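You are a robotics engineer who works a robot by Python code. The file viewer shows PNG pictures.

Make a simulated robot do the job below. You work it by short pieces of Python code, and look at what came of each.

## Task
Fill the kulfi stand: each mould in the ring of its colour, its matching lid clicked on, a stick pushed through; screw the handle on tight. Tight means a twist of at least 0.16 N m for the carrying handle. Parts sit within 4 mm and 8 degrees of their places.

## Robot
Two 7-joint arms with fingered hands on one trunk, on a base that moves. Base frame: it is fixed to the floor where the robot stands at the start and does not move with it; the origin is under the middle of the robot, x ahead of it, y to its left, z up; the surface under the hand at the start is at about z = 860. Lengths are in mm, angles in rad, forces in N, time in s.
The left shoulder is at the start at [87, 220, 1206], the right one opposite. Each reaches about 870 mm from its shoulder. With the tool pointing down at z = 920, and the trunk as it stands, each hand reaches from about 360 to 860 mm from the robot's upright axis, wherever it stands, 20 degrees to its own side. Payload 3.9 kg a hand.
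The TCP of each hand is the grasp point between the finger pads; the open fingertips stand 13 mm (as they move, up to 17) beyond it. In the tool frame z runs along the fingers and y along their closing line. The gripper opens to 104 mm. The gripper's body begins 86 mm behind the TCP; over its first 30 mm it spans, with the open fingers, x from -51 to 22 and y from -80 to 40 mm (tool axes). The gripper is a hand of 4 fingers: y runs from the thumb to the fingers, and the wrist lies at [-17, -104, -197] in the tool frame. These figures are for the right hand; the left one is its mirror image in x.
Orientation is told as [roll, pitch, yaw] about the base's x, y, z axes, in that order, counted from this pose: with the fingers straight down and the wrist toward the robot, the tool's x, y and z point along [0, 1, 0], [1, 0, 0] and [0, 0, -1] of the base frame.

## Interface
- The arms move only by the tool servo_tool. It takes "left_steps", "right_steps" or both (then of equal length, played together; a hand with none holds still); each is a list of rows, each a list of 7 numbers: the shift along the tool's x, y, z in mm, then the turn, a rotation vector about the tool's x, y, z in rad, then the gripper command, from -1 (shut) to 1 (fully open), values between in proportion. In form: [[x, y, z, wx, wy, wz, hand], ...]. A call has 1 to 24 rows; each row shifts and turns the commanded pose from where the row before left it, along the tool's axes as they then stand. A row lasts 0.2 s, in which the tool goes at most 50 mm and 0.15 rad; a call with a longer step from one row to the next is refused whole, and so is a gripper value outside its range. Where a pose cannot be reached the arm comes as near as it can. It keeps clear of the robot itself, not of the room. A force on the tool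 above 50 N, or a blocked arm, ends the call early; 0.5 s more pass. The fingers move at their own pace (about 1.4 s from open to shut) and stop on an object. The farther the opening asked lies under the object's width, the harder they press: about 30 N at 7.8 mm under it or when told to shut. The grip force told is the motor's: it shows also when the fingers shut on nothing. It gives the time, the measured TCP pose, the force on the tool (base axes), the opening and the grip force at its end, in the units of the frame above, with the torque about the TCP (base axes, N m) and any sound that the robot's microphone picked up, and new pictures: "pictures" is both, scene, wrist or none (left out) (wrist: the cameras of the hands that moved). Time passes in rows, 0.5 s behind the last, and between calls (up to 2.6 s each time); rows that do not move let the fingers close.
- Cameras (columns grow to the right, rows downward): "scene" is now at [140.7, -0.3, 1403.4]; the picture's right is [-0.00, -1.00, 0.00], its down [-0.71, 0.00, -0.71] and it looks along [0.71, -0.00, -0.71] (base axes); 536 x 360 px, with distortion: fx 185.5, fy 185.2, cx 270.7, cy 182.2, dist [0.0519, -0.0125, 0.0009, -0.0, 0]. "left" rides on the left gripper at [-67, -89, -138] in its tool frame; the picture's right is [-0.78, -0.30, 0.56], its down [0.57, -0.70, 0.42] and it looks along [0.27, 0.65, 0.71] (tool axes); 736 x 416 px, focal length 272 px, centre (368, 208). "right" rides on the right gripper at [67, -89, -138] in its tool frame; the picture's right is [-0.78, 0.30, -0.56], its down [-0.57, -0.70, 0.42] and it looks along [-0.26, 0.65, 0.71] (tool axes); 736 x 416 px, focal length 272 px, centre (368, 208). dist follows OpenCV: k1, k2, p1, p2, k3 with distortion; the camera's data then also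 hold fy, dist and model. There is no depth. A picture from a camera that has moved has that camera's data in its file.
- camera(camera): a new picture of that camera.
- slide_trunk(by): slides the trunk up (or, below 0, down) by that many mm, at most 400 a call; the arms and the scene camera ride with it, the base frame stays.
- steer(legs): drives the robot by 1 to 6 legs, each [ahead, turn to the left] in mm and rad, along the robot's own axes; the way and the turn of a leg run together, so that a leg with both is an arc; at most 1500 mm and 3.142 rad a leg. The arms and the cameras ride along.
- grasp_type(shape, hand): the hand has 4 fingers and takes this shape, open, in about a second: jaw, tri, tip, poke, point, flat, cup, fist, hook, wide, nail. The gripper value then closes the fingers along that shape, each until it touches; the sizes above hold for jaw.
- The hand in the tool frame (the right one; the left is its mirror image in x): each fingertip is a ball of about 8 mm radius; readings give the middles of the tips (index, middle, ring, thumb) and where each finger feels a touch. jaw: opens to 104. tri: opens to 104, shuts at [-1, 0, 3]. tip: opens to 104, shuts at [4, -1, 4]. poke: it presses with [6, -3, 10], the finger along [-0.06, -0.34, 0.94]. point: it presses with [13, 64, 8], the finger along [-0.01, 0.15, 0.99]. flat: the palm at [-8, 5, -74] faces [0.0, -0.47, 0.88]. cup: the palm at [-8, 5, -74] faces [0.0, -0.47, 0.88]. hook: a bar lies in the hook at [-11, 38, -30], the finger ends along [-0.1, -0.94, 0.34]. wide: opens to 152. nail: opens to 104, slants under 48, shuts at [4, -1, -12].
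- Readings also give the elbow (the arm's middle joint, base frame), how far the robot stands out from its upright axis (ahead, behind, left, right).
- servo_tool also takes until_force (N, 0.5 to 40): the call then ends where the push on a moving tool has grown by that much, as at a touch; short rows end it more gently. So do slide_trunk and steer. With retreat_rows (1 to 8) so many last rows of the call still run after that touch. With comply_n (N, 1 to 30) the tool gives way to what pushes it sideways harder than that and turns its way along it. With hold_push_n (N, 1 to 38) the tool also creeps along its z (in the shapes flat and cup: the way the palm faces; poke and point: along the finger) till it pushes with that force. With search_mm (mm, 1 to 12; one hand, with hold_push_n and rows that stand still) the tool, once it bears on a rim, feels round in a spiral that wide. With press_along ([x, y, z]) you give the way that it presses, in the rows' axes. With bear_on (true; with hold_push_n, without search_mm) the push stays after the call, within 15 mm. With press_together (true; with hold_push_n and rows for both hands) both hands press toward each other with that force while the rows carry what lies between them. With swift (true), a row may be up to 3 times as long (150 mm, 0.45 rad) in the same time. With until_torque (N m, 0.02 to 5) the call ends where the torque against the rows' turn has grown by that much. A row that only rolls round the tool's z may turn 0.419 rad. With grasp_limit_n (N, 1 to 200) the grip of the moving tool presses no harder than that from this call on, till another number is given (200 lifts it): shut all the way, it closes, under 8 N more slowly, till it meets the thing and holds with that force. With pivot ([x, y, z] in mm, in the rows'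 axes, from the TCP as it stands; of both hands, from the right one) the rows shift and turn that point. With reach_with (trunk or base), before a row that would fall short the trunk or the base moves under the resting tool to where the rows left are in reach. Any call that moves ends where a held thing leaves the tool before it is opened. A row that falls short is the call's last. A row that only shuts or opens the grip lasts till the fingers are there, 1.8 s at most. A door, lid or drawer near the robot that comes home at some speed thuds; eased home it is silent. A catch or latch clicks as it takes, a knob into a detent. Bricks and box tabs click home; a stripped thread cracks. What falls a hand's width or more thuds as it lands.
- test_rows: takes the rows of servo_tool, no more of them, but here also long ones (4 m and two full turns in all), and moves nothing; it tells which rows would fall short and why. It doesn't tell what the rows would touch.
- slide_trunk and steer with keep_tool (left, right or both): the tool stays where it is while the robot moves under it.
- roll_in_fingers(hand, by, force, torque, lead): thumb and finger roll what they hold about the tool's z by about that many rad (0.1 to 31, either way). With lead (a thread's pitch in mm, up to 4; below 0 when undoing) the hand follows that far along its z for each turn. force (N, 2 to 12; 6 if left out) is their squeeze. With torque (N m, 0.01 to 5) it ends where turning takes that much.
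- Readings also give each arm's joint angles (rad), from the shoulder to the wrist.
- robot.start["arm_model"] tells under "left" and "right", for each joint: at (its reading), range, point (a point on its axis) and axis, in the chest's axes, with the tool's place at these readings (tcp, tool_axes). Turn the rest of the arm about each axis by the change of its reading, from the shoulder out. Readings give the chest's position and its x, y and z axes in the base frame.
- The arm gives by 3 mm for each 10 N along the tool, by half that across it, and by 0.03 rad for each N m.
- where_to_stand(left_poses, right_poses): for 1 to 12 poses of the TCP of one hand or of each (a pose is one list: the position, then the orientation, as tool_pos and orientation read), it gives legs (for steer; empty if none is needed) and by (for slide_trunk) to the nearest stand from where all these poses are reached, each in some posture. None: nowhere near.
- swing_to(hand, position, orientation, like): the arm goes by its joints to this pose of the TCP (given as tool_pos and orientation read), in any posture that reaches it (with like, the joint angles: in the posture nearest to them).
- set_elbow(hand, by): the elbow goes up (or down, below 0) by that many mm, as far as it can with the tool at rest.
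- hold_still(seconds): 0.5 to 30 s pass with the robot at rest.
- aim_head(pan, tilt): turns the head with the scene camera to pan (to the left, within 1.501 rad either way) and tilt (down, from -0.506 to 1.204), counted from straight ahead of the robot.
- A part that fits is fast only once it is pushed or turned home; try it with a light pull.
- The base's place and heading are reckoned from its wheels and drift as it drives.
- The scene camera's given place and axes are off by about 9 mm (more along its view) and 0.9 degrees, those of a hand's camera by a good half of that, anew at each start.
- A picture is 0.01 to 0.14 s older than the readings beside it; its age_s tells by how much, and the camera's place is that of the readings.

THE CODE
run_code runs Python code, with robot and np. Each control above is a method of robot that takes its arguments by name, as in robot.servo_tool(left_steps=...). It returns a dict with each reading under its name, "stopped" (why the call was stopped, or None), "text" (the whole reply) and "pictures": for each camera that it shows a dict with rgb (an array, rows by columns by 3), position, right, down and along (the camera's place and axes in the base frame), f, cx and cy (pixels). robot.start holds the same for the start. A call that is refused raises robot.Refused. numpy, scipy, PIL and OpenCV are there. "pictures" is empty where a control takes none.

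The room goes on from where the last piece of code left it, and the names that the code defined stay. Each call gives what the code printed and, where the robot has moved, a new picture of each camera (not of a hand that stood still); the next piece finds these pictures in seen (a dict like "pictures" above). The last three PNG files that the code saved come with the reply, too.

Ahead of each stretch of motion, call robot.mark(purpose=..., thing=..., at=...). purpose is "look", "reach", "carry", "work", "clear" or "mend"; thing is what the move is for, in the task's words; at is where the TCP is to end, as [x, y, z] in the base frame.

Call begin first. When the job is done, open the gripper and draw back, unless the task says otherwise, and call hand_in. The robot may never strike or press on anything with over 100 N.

Request:
begin()

```text
The code runs in /workdir/runs/start0.
t: 0.0
left_tool_pos: [557.4, 238.5, 1184.2]
left_orientation: [0.0, 0.001, -0.001]
left_ft_force: [0.6, 0.1, 0.4]
left_ft_torque: [0.02, -0.01, 0.01]
left_finger_gap: 103.6
left_grasp_force: 0.0
left_shape: jaw
left_fingertips: [[-12.3, 60.0, 2.5], [11.2, 60.0, 3.4], [35.7, 60.2, 0.1], [-0.3, -60.0, 0.9]]
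left_joint angles: [0.981, 1.367, -0.466, 2.142, 1.285, -1.576, 0.927]
left_elbow: [227.8, 475.6, 1220.1]
right_tool_pos: [572.7, -241.0, 1170.7]
right_orientation: [0.001, 0.0, -0.001]
right_ft_force: [0.1, 1.1, 0.4]
right_ft_torque: [-0.01, 0.0, -0.01]
right_finger_gap: 103.6
right_grasp_force: 0.1
right_shape: jaw
right_fingertips: [[11.6, 58.8, 2.8], [-11.8, 60.8, 3.4], [-34.8, 58.6, 0.4], [-0.2, -60.2, 1.1]]
right_joint angles: [1.011, 1.297, -0.412, 1.735, -1.88, 1.56, -2.59]
right_elbow: [243.9, -466.3, 1214.9]
trunk travel left (down, up): [-650.0, 290.0]
robot x, y, heading: [-1.1, -0.9, 0.002]
stands out: [651.0, 235.0, 548.0, 541.0]
chest position: [-0.2, 0.8, 1197.3]
chest axes: [[1.0, 0.0, -0.0002], [0.0, 1.0, 0.0], [0.0002, 0.0, 1.0]]
head pan, tilt: [-0.003, 0.784]
at 0 s; pictures: scene, right, left
```

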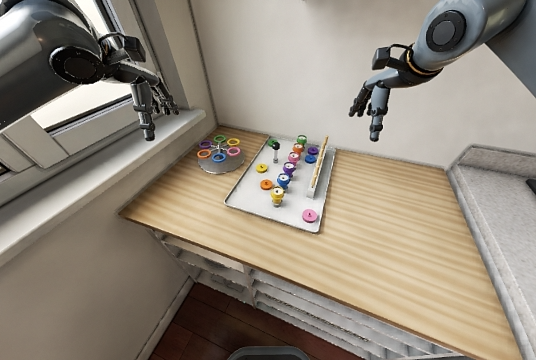

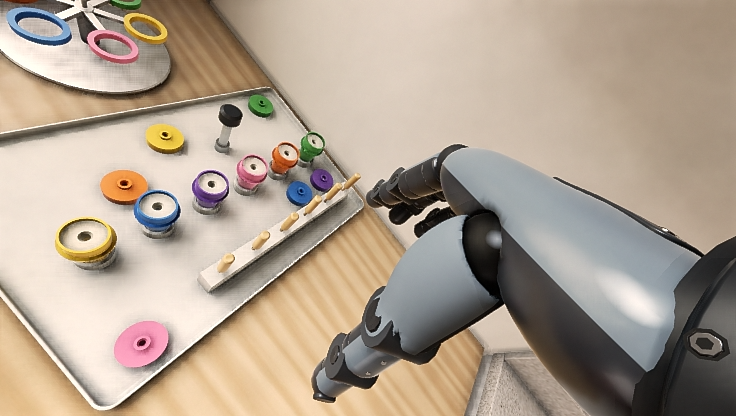

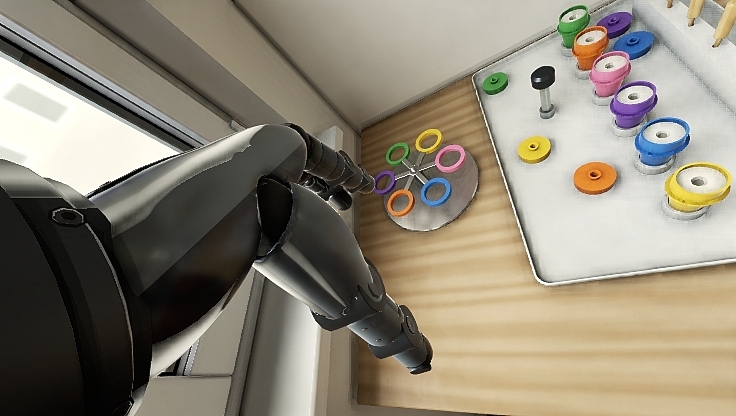

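```python
import numpy as np, cv2, json
from PIL import Image
S=robot.start
print(S.keys())
for k,v in S['pictures'].items():
    print(k,{a:(b if a!='rgb' else b.shape) for a,b in v.items()})
print(S['arm_model'])
def crop(p,box,s,name):
    im=Image.fromarray(p['rgb']).crop(box); im=im.resize((im.width*s,im.height*s),Image.LANCZOS); im.save(name)
P0=S['pictures']
crop(P0['scene'],(180,115,350,245),8,'a.png')
crop(P0['right'],(0,0,400,416),3,'b.png')
crop(P0['left'],(360,0,736,300),4,'c.png')
```

```text
dict_keys(['stopped', 'text', 't', 'left_tool_pos', 'left_orientation', 'left_ft_force', 'left_ft_torque', 'left_finger_gap', 'left_grasp_force', 'left_shape', 'left_fingertips', 'left_joint angles', 'left_elbow', 'right_tool_pos', 'right_orientation', 'right_ft_force', 'right_ft_torque', 'right_finger_gap', 'right_grasp_force', 'right_shape', 'right_fingertips', 'right_joint angles', 'right_elbow', 'trunk travel left (down, up)', 'robot x, y, heading', 'stands out', 'chest position', 'chest axes', 'head pan, tilt', 'pictures', 'arm_model'])
scene {'position': array([ 1.4070e+02, -3.0000e-01,  1.4034e+03]), 'right': array([-0.0028, -1.    ,  0.    ]), 'down': array([-0.7059,  0.002 , -0.7083]), 'along': array([ 0.7083, -0.002 , -0.7059]), 'f': 185.5, 'cx': 270.7, 'cy': 182.2, 'fy': 185.2, 'dist': array([ 0.0519, -0.0125,  0.0009, -0.    ,  0.    ]), 'model': 'radial', 'age_s': 0.118, 'rgb': (360, 536, 3)}
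right {'position': array([ 484.2, -172.6, 1308.7]), 'right': array([ 0.298 , -0.7752,  0.557 ]), 'down': array([-0.701 , -0.5738, -0.4236]), 'along': array([ 0.648 , -0.2643, -0.7143]), 'f': 271.6, 'cx': 368.0, 'cy': 208.0, 'age_s': 0.126, 'rgb': (416, 736, 3)}
left {'position': array([ 468.3,  171.7, 1323.1]), 'right': array([-0.2961, -0.7759, -0.5571]), 'down': array([-0.7015,  0.5725, -0.4245]), 'along': array([ 0.6483,  0.2652, -0.7137]), 'f': 271.6, 'cx': 368.0, 'cy': 208.0, 'age_s': 0.108, 'rgb': (416, 736, 3)}
{'left': {'at': [0.98157, 1.36624, -0.46635, 2.14152, 1.28526, -1.57673, 0.92694], 'range': [[-1.15192, 2.96706], [-0.40143, 2.56563], [-2.56563, 2.56563], [0.03491, 2.51327], [-2.86234, 2.86234], [-2.00713, 2.00713], [-3.00197, 3.00197]], 'point': [[69.8, 153.5, 0.1], [86.9, 220.4, 8.8], [121.7, 299.8, 9.0], [227.6, 474.3, 22.4], [302.8, 404.2, 69.4], [452.4, 255.9, 183.9], [485.5, 255.9, 140.0]], 'axis': [[0.0001, -0.9553, -0.2955], [0.5555, -0.2457, 0.7944], [-0.4019, -0.9157, -0.0022], [0.4004, -0.1736, -0.8997], [-0.4759, 0.7997, -0.3661], [-0.6386, -0.6004, -0.4814], [-0.602, 0.0, 0.7985]], 'slides': [False, False, False, False, False, False, False], 'tcp': [556.9, 239.1, -12.6], 'tool_axes': [[-0.0002, 1.0, -0.0001], [1.0, 0.0002, 0.0002], [0.0002, -0.0001, -1.0]]}, 'right': {'at': [1.01002, 1.29695, -0.41137, 1.73468, -1.87972, 1.56032, -2.59059], 'range': [[-1.15192, 2.96706], [-0.40143, 2.56563], [-2.56563, 2.56563], [0.03491, 2.51327], [-2.86234, 2.86234], [-2.00713, 2.00713], [-3.00197, 3.00197]], 'point': [[69.8, -153.5, 0.1], [87.2, -220.2, 9.3], [127.1, -297.2, 6.9], [243.1, -465.4, 16.4], [335.3, -432.5, 73.1], [468.6, -258.7, 170.7], [501.7, -258.7, 126.7]], 'axis': [[-0.0001, -0.9553, 0.2955], [-0.5316, -0.2503, -0.8092], [0.4598, -0.8876,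 -0.0276], [-0.4393, -0.2543, 0.8616], [0.6864, 0.5237, 0.5046], [-0.4185, 0.8519, -0.3148], [0.6019, 0.0006, -0.7986]], 'slides': [False, False, False, False, False, False, False], 'tcp': [573.0, -241.8, -25.9], 'tool_axes': [[-0.0005, 1.0, 0.0004], [1.0, 0.0005, 0.0001], [0.0001, 0.0004, -1.0]]}}
at 0 s; pictures: a.png, b.png, c.png
```

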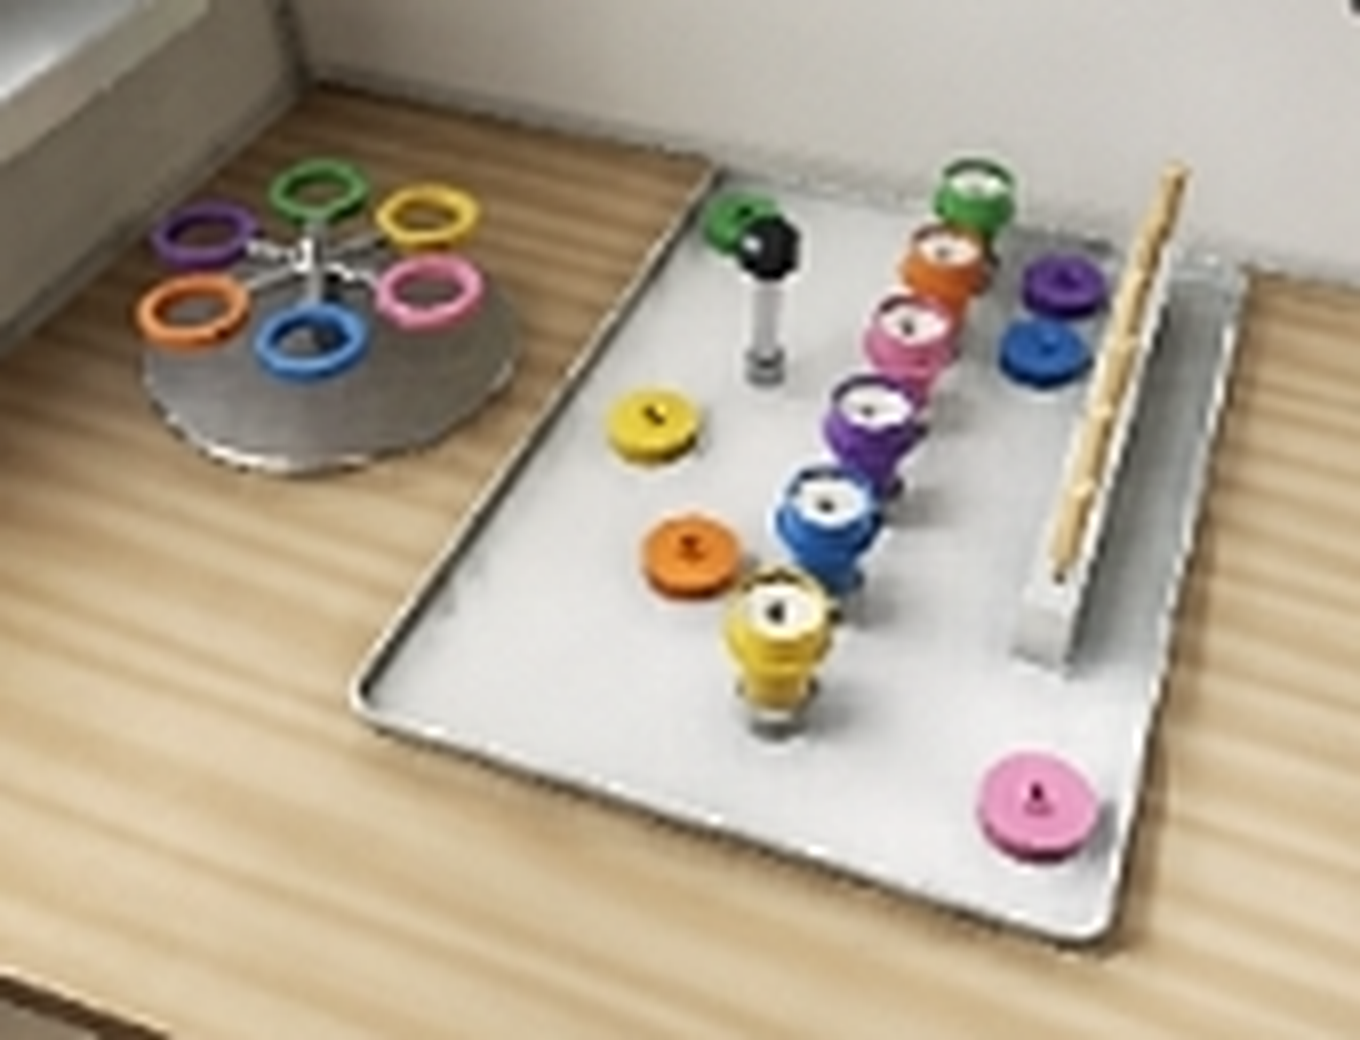

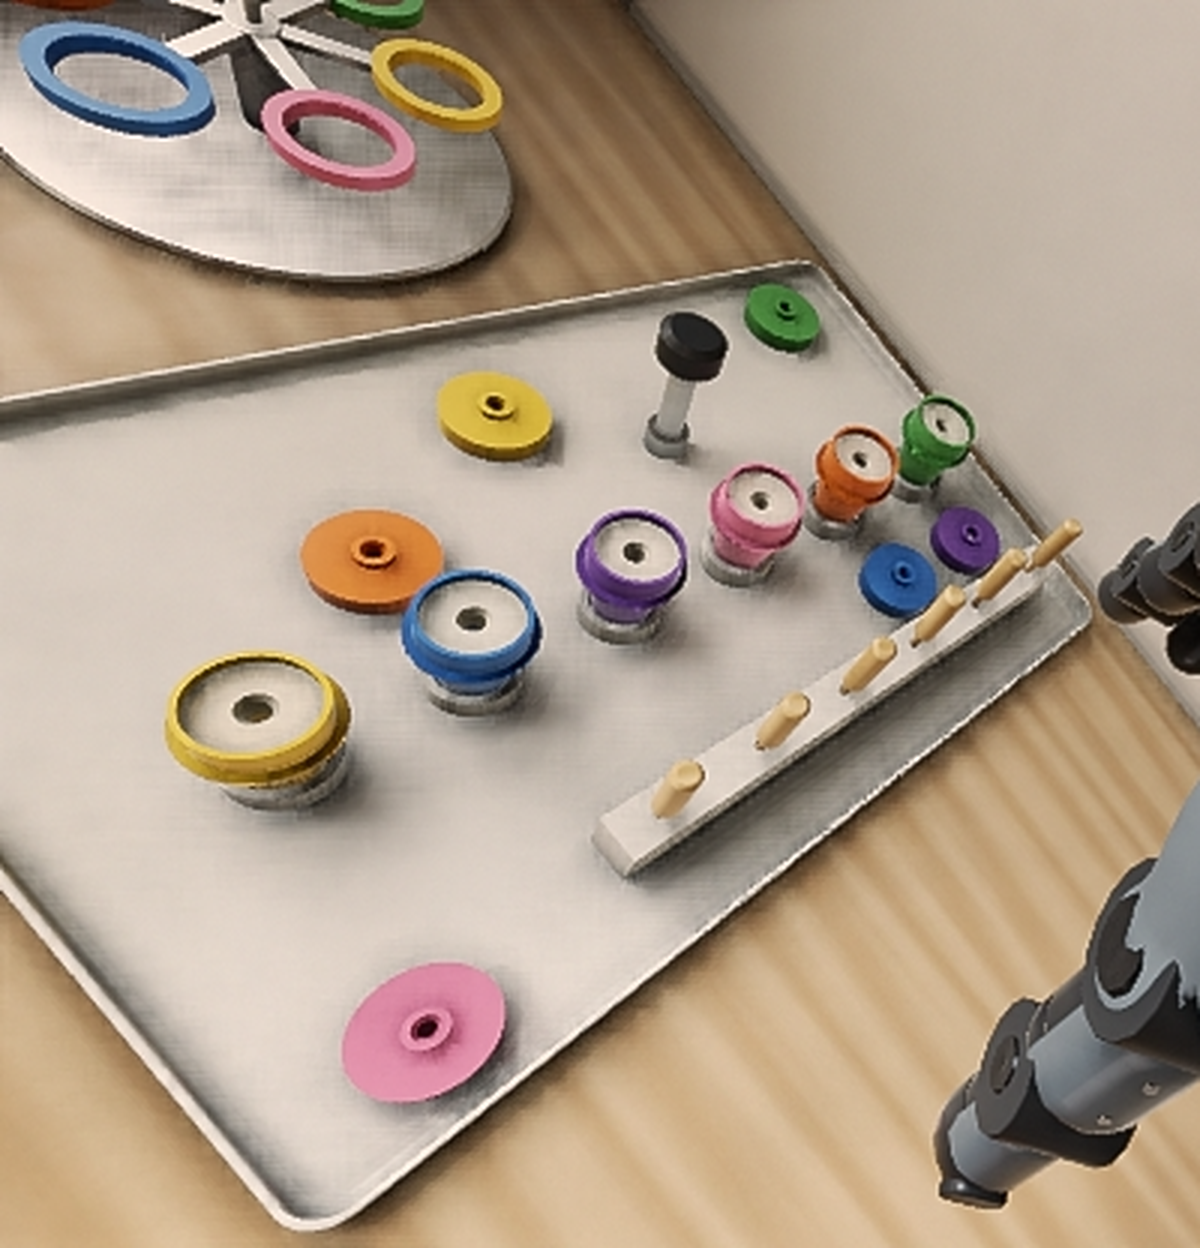

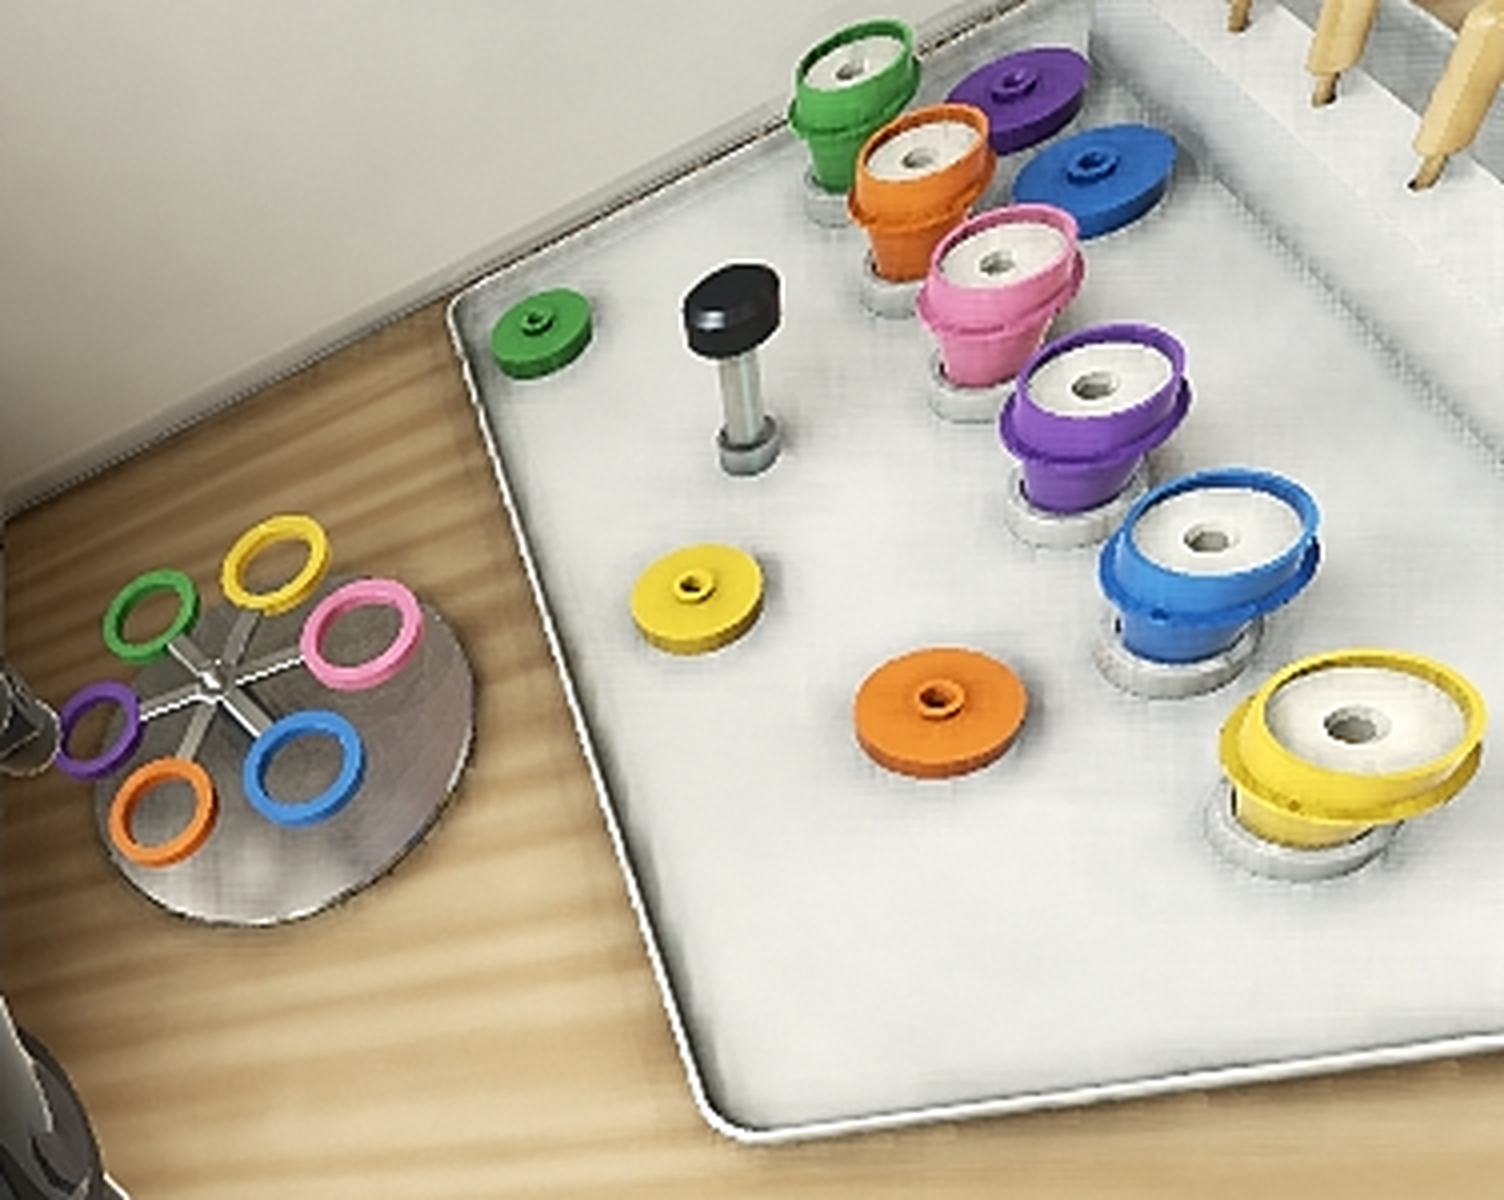

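```python
from scipy.optimize import least_squares
from scipy.spatial.transform import Rotation as Rot
np.set_printoptions(precision=2,suppress=True,linewidth=150)
def camR(p): 
    M=np.array([p['right'],p['down'],p['along']],float); u,_,v=np.linalg.svd(M); return u@v
def proj(p,X):
    X=np.atleast_2d(X).astype(float); c=(X-p['position'])@camR(p).T
    x=c[:,0]/c[:,2]; y=c[:,1]/c[:,2]
    if 'dist' in p:
        k1,k2,p1,p2,k3=p['dist']; r2=x*x+y*y; g=1+k1*r2+k2*r2**2+k3*r2**3
        x,y=x*g+2*p1*x*y+p2*(r2+2*x*x), y*g+p1*(r2+2*y*y)+2*p2*x*y
    return np.c_[p['cx']+p['f']*x,p['cy']+p.get('fy',p['f'])*y]
def ray(p,uv):
    x=(uv[0]-p['cx'])/p['f']; y=(uv[1]-p['cy'])/p.get('fy',p['f'])
    if 'dist' in p:
        x,y=cv2.undistortPoints(np.array([[[x,y]]],float),np.eye(3),np.array(p['dist'],float))[0,0]
    d=camR(p).T@np.array([x,y,1]); return d/np.linalg.norm(d)
def onz(p,uv,z):
    d=ray(p,uv); return p['position']+d*(z-p['position'][2])/d[2]
def tri(obs):
    A=np.zeros((3,3));b=np.zeros(3)
    for p,uv in obs:
        d=ray(p,uv);M=np.eye(3)-np.outer(d,d);A+=M;b+=M@p['position']
    X=np.linalg.solve(A,b)
    return X,[ (proj(p,X)[0]-uv).round(1).tolist() for p,uv in obs]
L={'mg':(851,68),'mo':(920,158),'mk':(997,262),'mp':(1094,385),'mb':(1210,540),'my':(1351,726),'lg':(536,320),'ly':(693,585),'lo':(940,697),'lp':(1016,81),'lb':(1092,163),'h':(732,290),'ry':(276,562),'rg':(152,613),'rp':(100,728),'ro':(163,808),'rb':(304,765),'rk':(363,630),'c':(212,680),'t1':(730,1130),'t2':(452,300)}
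R_={'mg':(941,425),'mo':(860,460),'mk':(760,500),'mp':(633,552),'mb':(471,620),'my':(255,708),'lg':(785,307),'ly':(495,403),'lo':(373,549),'lp':(971,532),'lb':(904,572),'lk':(427,1027),'h':(692,335),'rb':(117,75),'rk':(339,134),'ry':(437,80),'t2':(808,263),'t3':(305,1228),'s1':(688,772),'s2':(795,703),'s3':(882,647),'s4':(952,595),'s5':(1015,556),'s6':(1073,526)}
Sc={'mg':(975,188),'mo':(942,250),'mk':(910,325),'mp':(870,410),'mb':(828,504),'my':(779,611),'lg':(742,212),'ly':(654,412),'lo':(690,543),'lp':(1065,272),'lb':(1047,342),'lk':(1037,793),'h':(769,238),'ry':(428,212),'rg':(320,188),'rp':(205,230),'ro':(194,308),'rb':(312,338),'rk':(430,287),'t1':(358,703),'t3':(1103,935),'t2':(718,165),'s1':(1082,492),'s2':(1104,412),'s3':(1124,345),'s6':(1177,170)}
OBS={}
for k in sorted(set(L)|set(R_)|set(Sc)):
    o=[]
    if k in L:o.append(('left',np.array([360+L[k][0]/4-.5,L[k][1]/4-.5])))
    if k in R_:o.append(('right',np.array(R_[k])/3-.5))
    if k in Sc:o.append(('scene',np.array([180+Sc[k][0]/8-.5,115+Sc[k][1]/8-.5])))
    OBS[k]=o
    if len(o)>1: print(k,*tri([(P0[c],uv) for c,uv in o]))
```

```text
h [788.11 -32.22 975.4 ] [[-0.4, 5.1], [-1.4, -7.2], [2.4, 0.4]]
lb [ 800.58 -184.49  899.21] [[1.1, 2.9], [-0.4, -4.7], [1.5, 0.4]]
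lg [922.25 -21.73 902.59] [[-0.5, 3.2], [-1.3, -6.5], [2.4, 0.9]]
lk [ 503.82 -136.24  889.  ] [[-3.5, -5.5], [2.1, 0.9]]
lo [647.15   6.14 897.1 ] [[-0.6, 5.8], [-1.9, -7.2], [2.9, 0.1]]
lp [ 856.7  -203.54  904.29] [[1.0, 2.0], [-0.7, -5.2], [1.7, 0.8]]
ly [741.44  27.46 898.61] [[-0.3, 4.5], [-1.4, -6.9], [2.5, 0.5]]
mb [626.44 -55.07 941.54] [[0.9, 5.5], [-1.2, -7.9], [2.5, 0.3]]
mg [ 875.65 -148.91  948.1 ] [[0.7, 3.0], [-0.3, -5.9], [1.7, 0.8]]
mk [ 752.18 -102.15  945.42] [[0.8, 3.6], [-0.9, -6.9], [2.0, 0.7]]
mo [ 812.98 -125.14  947.91] [[0.6, 2.8], [-1.0, -7.0], [2.1, 1.0]]
mp [689.1  -78.34 943.99] [[0.7, 5.1], [-1.1, -7.4], [2.4, 0.4]]
my [564.09 -31.52 939.64] [[1.2, 7.0], [-0.8, -8.6], [2.7, 0.1]]
rb [747.56 195.65 940.63] [[-1.5, 5.6], [-3.3, -10.3], [3.5, 0.8]]
rg [832.97 208.08 985.01] [[-0.4, 4.3], [1.2, -1.3]]
rk [788.32 142.06 943.01] [[-1.5, 4.8], [-3.0, -9.1], [3.2, 0.8]]
ro [749.46 252.87 969.11] [[-1.9, 6.2], [2.4, -1.5]]
rp [794.29 255.93 984.72] [[-1.3, 5.5], [1.9, -1.5]]
ry [854.46 151.82 944.49] [[-1.4, 3.9], [-2.7, -9.2], [3.1, 1.2]]
s1 [ 604.53 -157.9   967.06] [[-2.4, -4.5], [1.6, 0.8]]
s2 [ 650.29 -175.03  972.86] [[-2.4, -4.6], [1.7, 0.8]]
s3 [ 696.39 -192.3   974.81] [[-2.1, -4.3], [1.6, 0.8]]
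s6 [ 830.03 -243.54  986.01] [[-1.6, -4.1], [1.6, 0.9]]
t1 [559.04 152.85 894.31] [[-2.9, 7.2], [2.6, -1.6]]
t2 [975.71  -7.38 901.44] [[-0.2, 3.2], [-0.9, -7.3], [2.4, 1.2]]
t3 [ 441.95 -149.59  885.14] [[-2.0, -3.2], [1.2, 0.5]]
at 0 s; pictures: none, as the robot has not moved
```

```python
def adj(p,e):
    q=dict(p); M=camR(p); M2=Rot.from_rotvec(e[3:6]).as_matrix()@M
    q['position']=p['position']+M.T@e[:3]; q['right'],q['down'],q['along']=M2; return q
keys=[k for k in OBS if len(OBS[k])>1]
cams=['left','right','scene']
groups=[['mg','mo','mk','mp','mb','my'],['lg','ly','lo','lp','lb','lk'],['ry','rg','rp','ro','rb','rk'],['t1','t2','t3'],['s1','s2','s3','s6']]
def res(v):
    E={c:v[6*i:6*i+6] for i,c in enumerate(cams)}; X={k:v[18+3*i:21+3*i] for i,k in enumerate(keys)}
    C={c:adj(P0[c],E[c]) for c in cams}
    r=[]
    for k in keys:
        for c,uv in OBS[k]: r+=list((proj(C[c],X[k])[0]-uv)/(0.5 if k[0]!='t' else 1.5))
    for c in cams:
        s=(9,0.9) if c=='scene' else (5,0.5)
        r+=list(E[c][:3]/s[0]*1.5)+list(E[c][3:]/np.radians(s[1])*1.5)
    for g in groups:
        z=np.array([X[k][2] for k in g]); r+=list((z-z.mean())/0.5)
    return np.array(r)
v0=np.r_[np.zeros(18),np.concatenate([tri([(P0[c],uv) for c,uv in OBS[k]])[0] for k in keys])]
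sol=least_squares(res,v0,x_scale='jac'); v=sol.x
print(sol.cost,len(sol.fun))
for i,c in enumerate(cams): print(c,v[6*i:6*i+3],np.degrees(v[6*i+3:6*i+6]))
X0={k:v[18+3*i:21+3*i] for i,k in enumerate(keys)}
C0={c:adj(P0[c],v[6*i:6*i+6]) for i,c in enumerate(cams)}
for k in keys: print(k,X0[k],[(proj(C0[c],X0[k])[0]-uv).round(1).tolist() for c,uv in OBS[k]])
```

```text
18.91992635361533 179
left [-0.85  6.78 -2.62] [ 0.27 -0.02 -0.04]
right [ 3.83 -2.47  0.7 ] [ 0.08 -0.22 -0.28]
scene [ 6.82 -1.65 11.53] [ 0.64 -0.67 -0.1 ]
h [796.5  -38.9  964.08] [[0.1, 0.3], [0.1, -0.0], [0.1, -0.7]]
lb [ 809.54 -193.89  884.63] [[0.0, -0.4], [-0.3, 0.1], [-0.4, -0.3]]
lg [937.77 -29.05 884.74] [[0.1, -0.1], [-0.1, -0.1], [0.2, -0.1]]
lk [ 505.56 -143.92  884.78] [[-0.1, -0.1], [0.5, 0.0]]
lo [650.97   0.83 885.04] [[-0.4, 0.1], [0.0, 0.5], [0.3, 0.0]]
lp [ 870.8  -216.27  884.82] [[-0.2, -0.3], [-0.2, 0.2], [0.0, 0.3]]
ly [748.55  22.88 884.85] [[-0.1, -0.0], [0.0, 0.2], [-0.3, -0.0]]
mb [629.19 -60.75 931.04] [[0.1, -0.1], [-0.1, -0.3], [0.0, 0.2]]
mg [ 889.99 -159.53  931.3 ] [[0.0, 0.3], [0.3, 0.0], [-0.1, -0.0]]
mk [ 760.06 -110.05  931.17] [[0.1, 0.0], [0.1, -0.2], [-0.1, 0.3]]
mo [ 824.43 -134.99  931.2 ] [[0.0, -0.0], [0.0, -0.2], [0.3, 0.5]]
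mp [694.43 -85.42 931.36] [[0.0, 0.4], [0.3, -0.1], [0.2, 0.1]]
my [565.07 -36.19 931.07] [[0.1, -0.0], [-0.0, -0.2], [-0.0, 0.1]]
rb [754.62 193.43 929.09] [[0.3, -0.0], [0.0, -0.2], [-0.0, -0.0]]
rg [892.5  213.67 929.21] [[-0.0, 0.0], [0.0, -0.0]]
rk [797.85 139.43 929.32] [[-0.3, 0.0], [-0.0, 0.3], [0.0, -0.0]]
ro [781.07 258.   929.19] [[0.0, 0.1], [0.1, -0.3]]
rp [848.3  267.14 929.24] [[-0.1, 0.0], [0.2, 0.2]]
ry [866.88 149.56 929.21] [[-0.1, -0.2], [-0.1, 0.1], [-0.0, 0.2]]
s1 [ 608.71 -165.42  960.78] [[-0.0, 0.1], [-0.2, -0.5]]
s2 [ 658.09 -183.93  960.85] [[0.1, 0.0], [-0.2, 0.1]]
s3 [ 707.1  -202.44  960.84] [[0.1, 0.1], [-0.2, -0.0]]
s6 [ 858.29 -260.52  960.85] [[0.1, 0.0], [-0.2, 0.1]]
t1 [559.88 148.05 880.42] [[0.1, 0.0], [-0.3, -0.4]]
t2 [995.96 -14.63 880.43] [[0.3, 0.5], [0.4, -0.5], [0.2, 0.2]]
t3 [ 443.92 -154.47  880.43] [[0.3, 0.3], [-1.3, -0.2]]
at 0 s; pictures: none, as the robot has not moved
```

```python
sc=C0['scene']
for n,uv,z in [('front-left corner',(118,213),868),('front mid',(300,282),868),('front right',(500,358),868),('back left',(218,126),868),('back right',(447,169),868),('right edge',(520,350),868),('floor corner',(192,281),0),('floor left',(150,358),0),('floor cab',(300,335),0),('base',(268,347),250)]:
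    print(n,onz(sc,uv,z))
a=X0['mg']-X0['my']; print(np.degrees(np.arctan2(a[1],a[0])))
crop(P0['scene'],(0,0,536,360),3,'a.png')
crop(P0['left'],(100,0,500,416),3,'b.png')
```

```text
front-left corner [527.99 492.38 868.  ]
front mid [305.99 -88.64 868.  ]
front right [ 168.   -475.14  868.  ]
back left [1111.99  272.47  868.  ]
back right [ 742.99 -755.34  868.  ]
right edge [ 179.54 -527.41  868.  ]
floor corner [579.71 513.62   0.  ]
floor left [213.04 624.17   0.  ]
floor cab [ 289.77 -186.98    0.  ]
base [225.13  -3.97 250.  ]
-20.78721479398511
at 0 s; pictures: a.png, b.png
```

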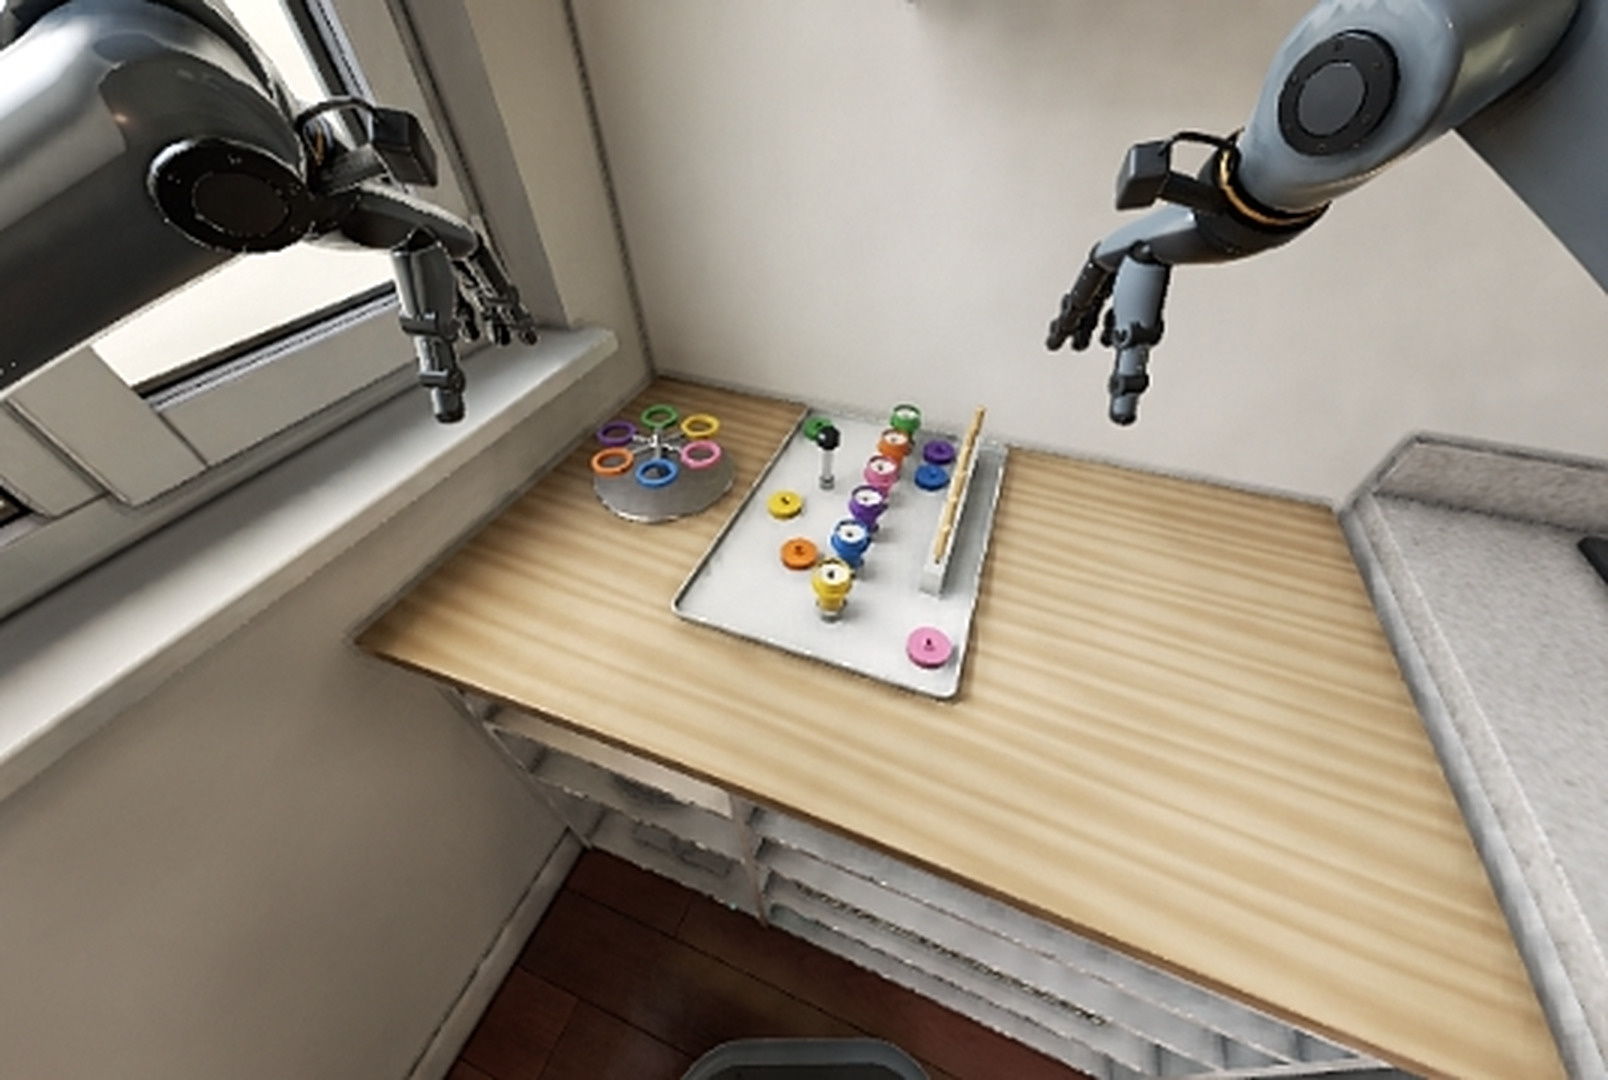

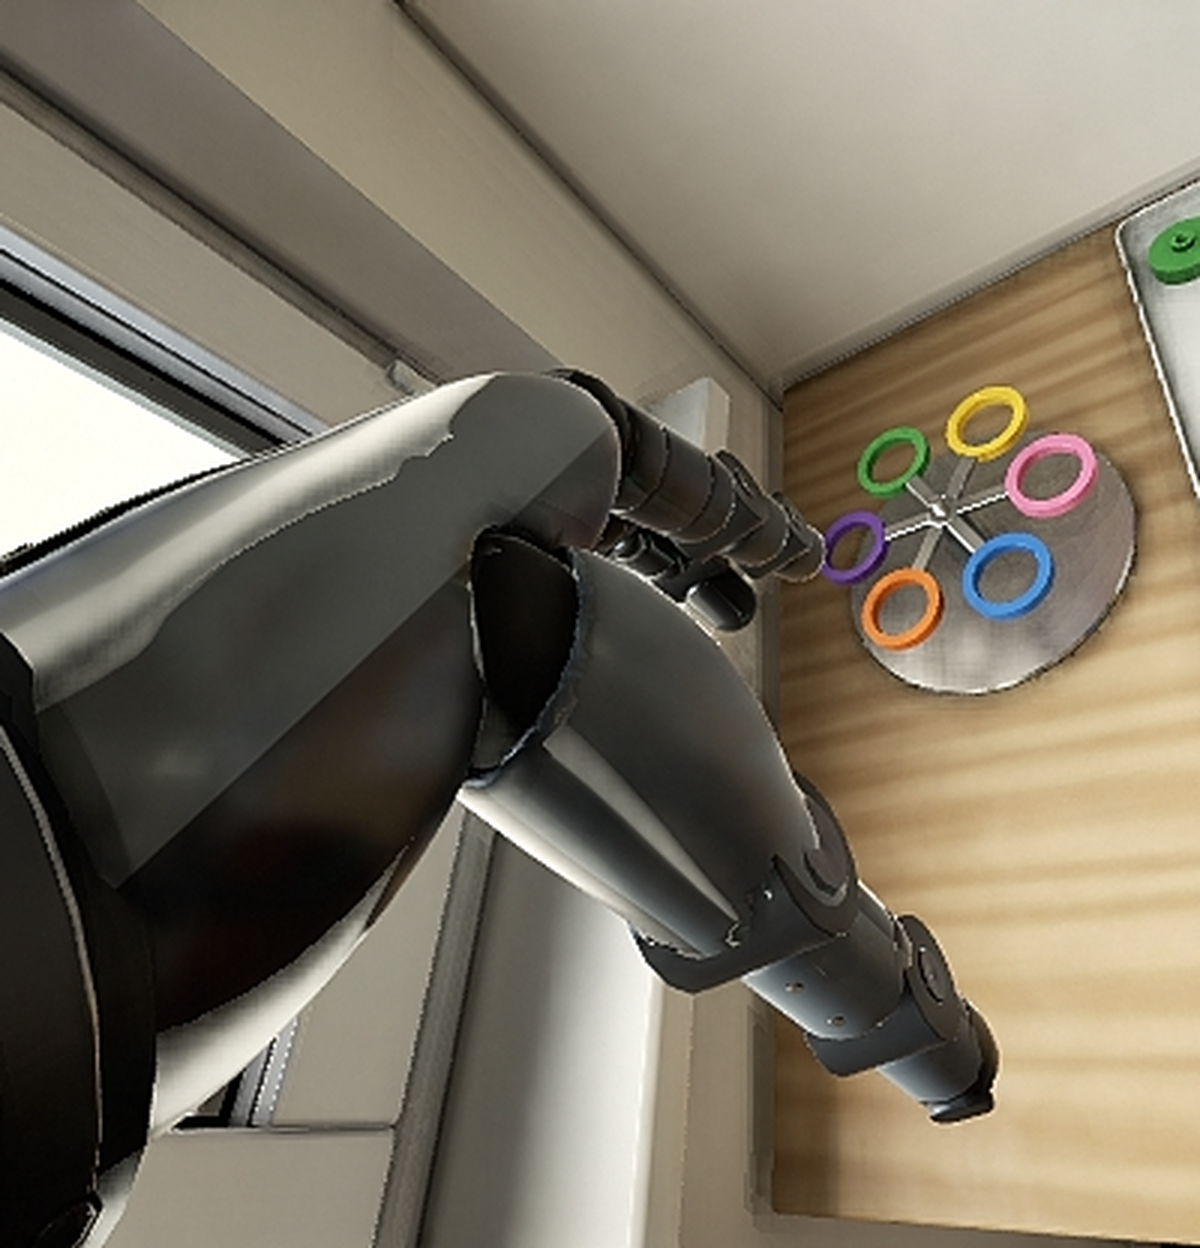

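```python
AM=S['arm_model']
B0=np.array([[0,1,0],[1,0,0],[0,0,-1]],float).T  # columns: tool axes
def ori2R(o): return Rot.from_euler('xyz',o).as_matrix()@B0
def R2ori(R): return Rot.from_matrix(R@B0.T).as_euler('xyz')
def fk(side,q,full=False):
    m=AM[side]; R=np.eye(3); t=np.zeros(3); pts=[]; axs=[]
    for i in range(7):
        p=np.array(m['point'][i]); a=np.array(m['axis'][i]); a=a/np.linalg.norm(a)
        pts.append(R@p+t); axs.append(R@a)
        Ri=Rot.from_rotvec(a*(q[i]-m['at'][i])).as_matrix()
        t=R@(p-Ri@p)+t; R=R@Ri
    T=R@np.array(m['tcp'])+t; A=R@np.array(m['tool_axes']).T
    return (T,A,np.array(pts),np.array(axs)) if full else (T,A)
th=np.radians(-20.8); U=np.array([np.cos(th),np.sin(th),0]); V=np.array([-np.sin(th),np.cos(th),0])
UV={k:np.array([X@U,X@V,X[2]]) for k,X in X0.items()}
for k in UV: print(k,UV[k])
poses=[list(X0[k])+[0,0,th] for k in ['mg','lg','lk','s6','rg','rp','ro','my','lp']]
for yaw in [0,-0.5,0.5]:
    poses=[list(map(float,X0[k]))+[0,0,float(th+yaw)] for k in ['mg','lg','lk','s6','rg','rp','ro','my','lp']]
    r=robot.where_to_stand(left_poses=poses); print(yaw,r['text'])
r=robot.where_to_stand(right_poses=poses); print(r['text'])
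```

```text
h [758.41 246.48 964.08]
lb [825.63 106.22 884.63]
lg [886.97 305.85 884.74]
lk [523.72  44.99 884.78]
lo [608.25 231.95 885.04]
lp [890.84 107.05 884.82]
ly [691.64 287.2  884.85]
mb [609.76 166.64 931.04]
mg [888.63 166.91 931.3 ]
mk [749.61 167.03 931.17]
mo [818.63 166.57 931.2 ]
mp [679.5  166.74 931.36]
my [541.1  166.83 931.07]
rb [636.75 448.8  929.09]
rg [758.46 516.68 929.21]
rk [696.34 413.67 929.32]
ro [638.55 518.55 929.19]
rp [698.15 550.97 929.24]
ry [757.27 447.65 929.21]
s1 [627.78  61.52 960.78]
s2 [680.52  61.75 960.85]
s3 [732.9   61.85 960.84]
s6 [894.86  61.25 960.85]
t1 [470.82 337.22 880.42]
t2 [936.24 340.   880.43]
t3 [469.84  13.23 880.43]
0 legs: [[0.0, 1.107], [335.4, 0.0], [0.0, -2.677]]
by: -100.0
-0.5 legs: [[0.0, 1.107], [335.4, 0.0], [0.0, -2.677]]
by: -100.0
0.5 legs: [[0.0, 1.107], [167.7, 0.0], [0.0, -2.677]]
by: 0.0
legs: [[0.0, 0.785], [212.1, 0.0], [0.0, 0.262]]
by: 0.0
at 0 s; pictures: scene
```

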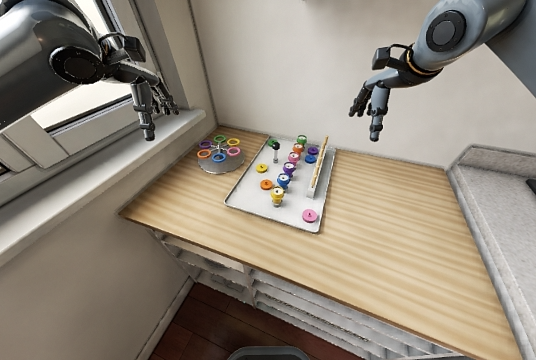

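```python
robot.mark(purpose="look",thing="gap between base and counter",at=[557,238,1184])
r=robot.aim_head(pan=0,tilt=1.2); print(r['text'])
Pd=r['pictures']['scene']
crop(Pd,(100,120,436,360),4,'a.png')
```

```text
t: 1.3
left_tool_pos: [557.4, 238.5, 1184.2]
left_orientation: [0.0, 0.001, -0.001]
left_ft_force: [0.0, 0.1, 0.3]
left_ft_torque: [0.0, 0.02, 0.0]
left_finger_gap: 103.6
left_grasp_force: 0.0
left_shape: jaw
left_fingertips: [[-12.3, 60.0, 2.5], [11.2, 60.0, 3.4], [35.7, 60.2, 0.1], [-0.3, -60.0, 0.9]]
left_joint angles: [0.981, 1.367, -0.466, 2.142, 1.285, -1.576, 0.927]
left_elbow: [227.8, 475.6, 1220.1]
right_tool_pos: [572.7, -241.0, 1170.7]
right_orientation: [0.001, 0.0, -0.001]
right_ft_force: [-0.8, 0.8, -0.4]
right_ft_torque: [-0.02, -0.02, -0.03]
right_finger_gap: 103.6
right_grasp_force: 0.0
right_shape: jaw
right_fingertips: [[11.6, 58.8, 2.8], [-11.8, 60.8, 3.4], [-34.8, 58.6, 0.4], [-0.2, -60.2, 1.1]]
right_joint angles: [1.011, 1.297, -0.412, 1.735, -1.88, 1.56, -2.59]
right_elbow: [243.9, -466.3, 1214.9]
trunk travel left (down, up): [-650.0, 290.0]
robot x, y, heading: [-1.1, -0.9, 0.002]
stands out: [651.0, 235.0, 548.0, 541.0]
chest position: [-0.2, 0.8, 1197.3]
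chest axes: [[1.0, 0.0, -0.0002], [0.0, 1.0, 0.0], [0.0002, 0.0, 1.0]]
head pan, tilt: [0.002, 1.201]
at 1 s; pictures: scene, a.png
```

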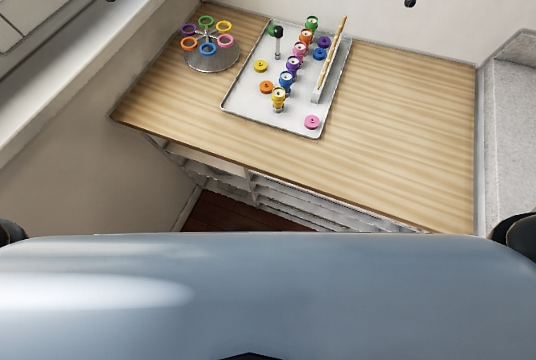

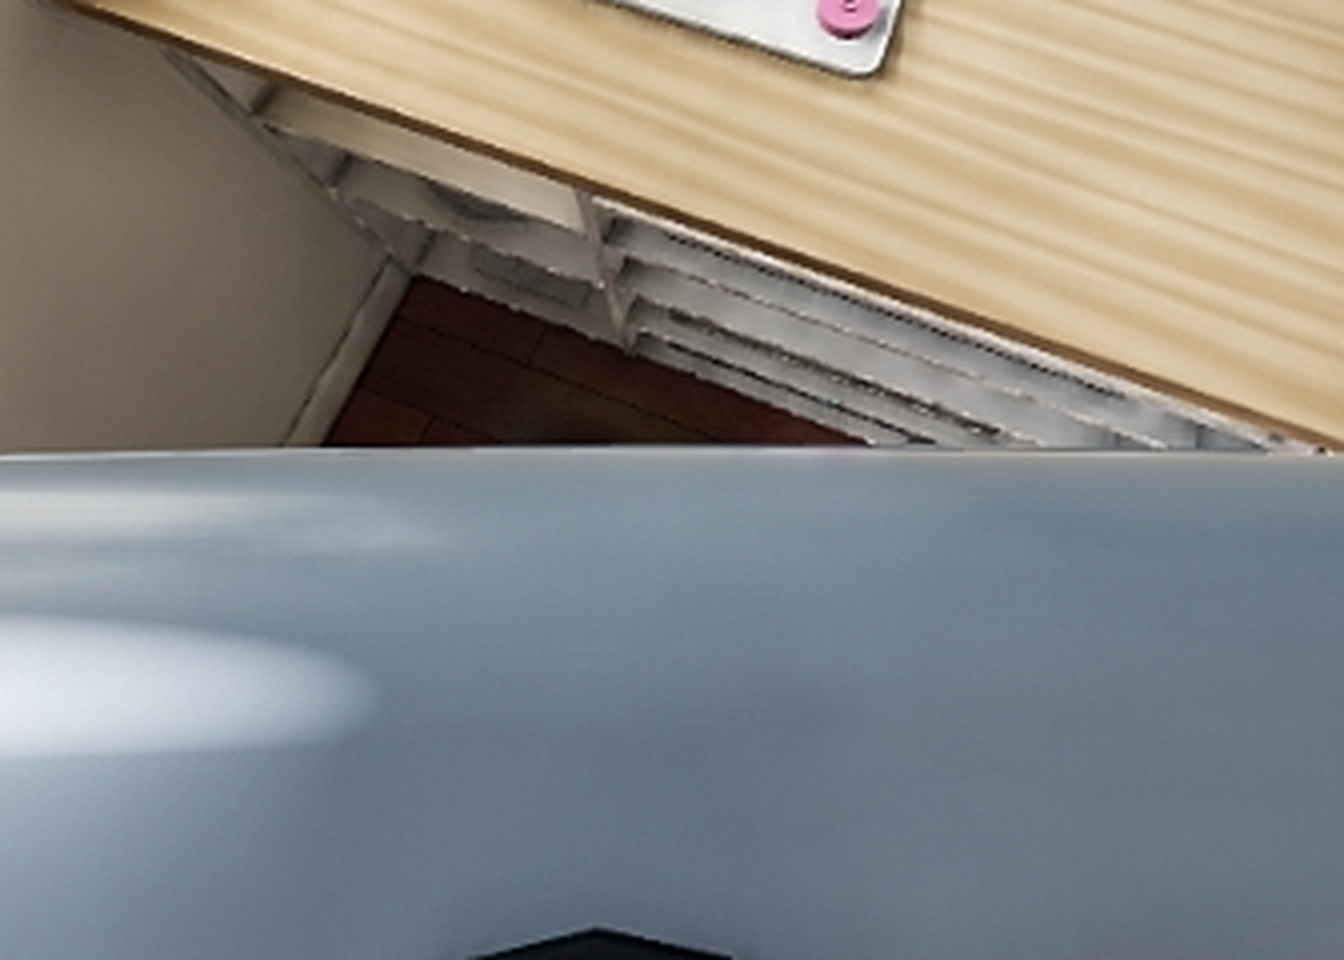

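```python
crop(P0['scene'],(160,85,240,145),14,'a.png')
crop(P0['left'],(290,100,390,180),12,'b.png')
crop(P0['right'],(190,0,400,230),5,'c.png')
```

```text
at 1 s; pictures: a.png, b.png, c.png
```

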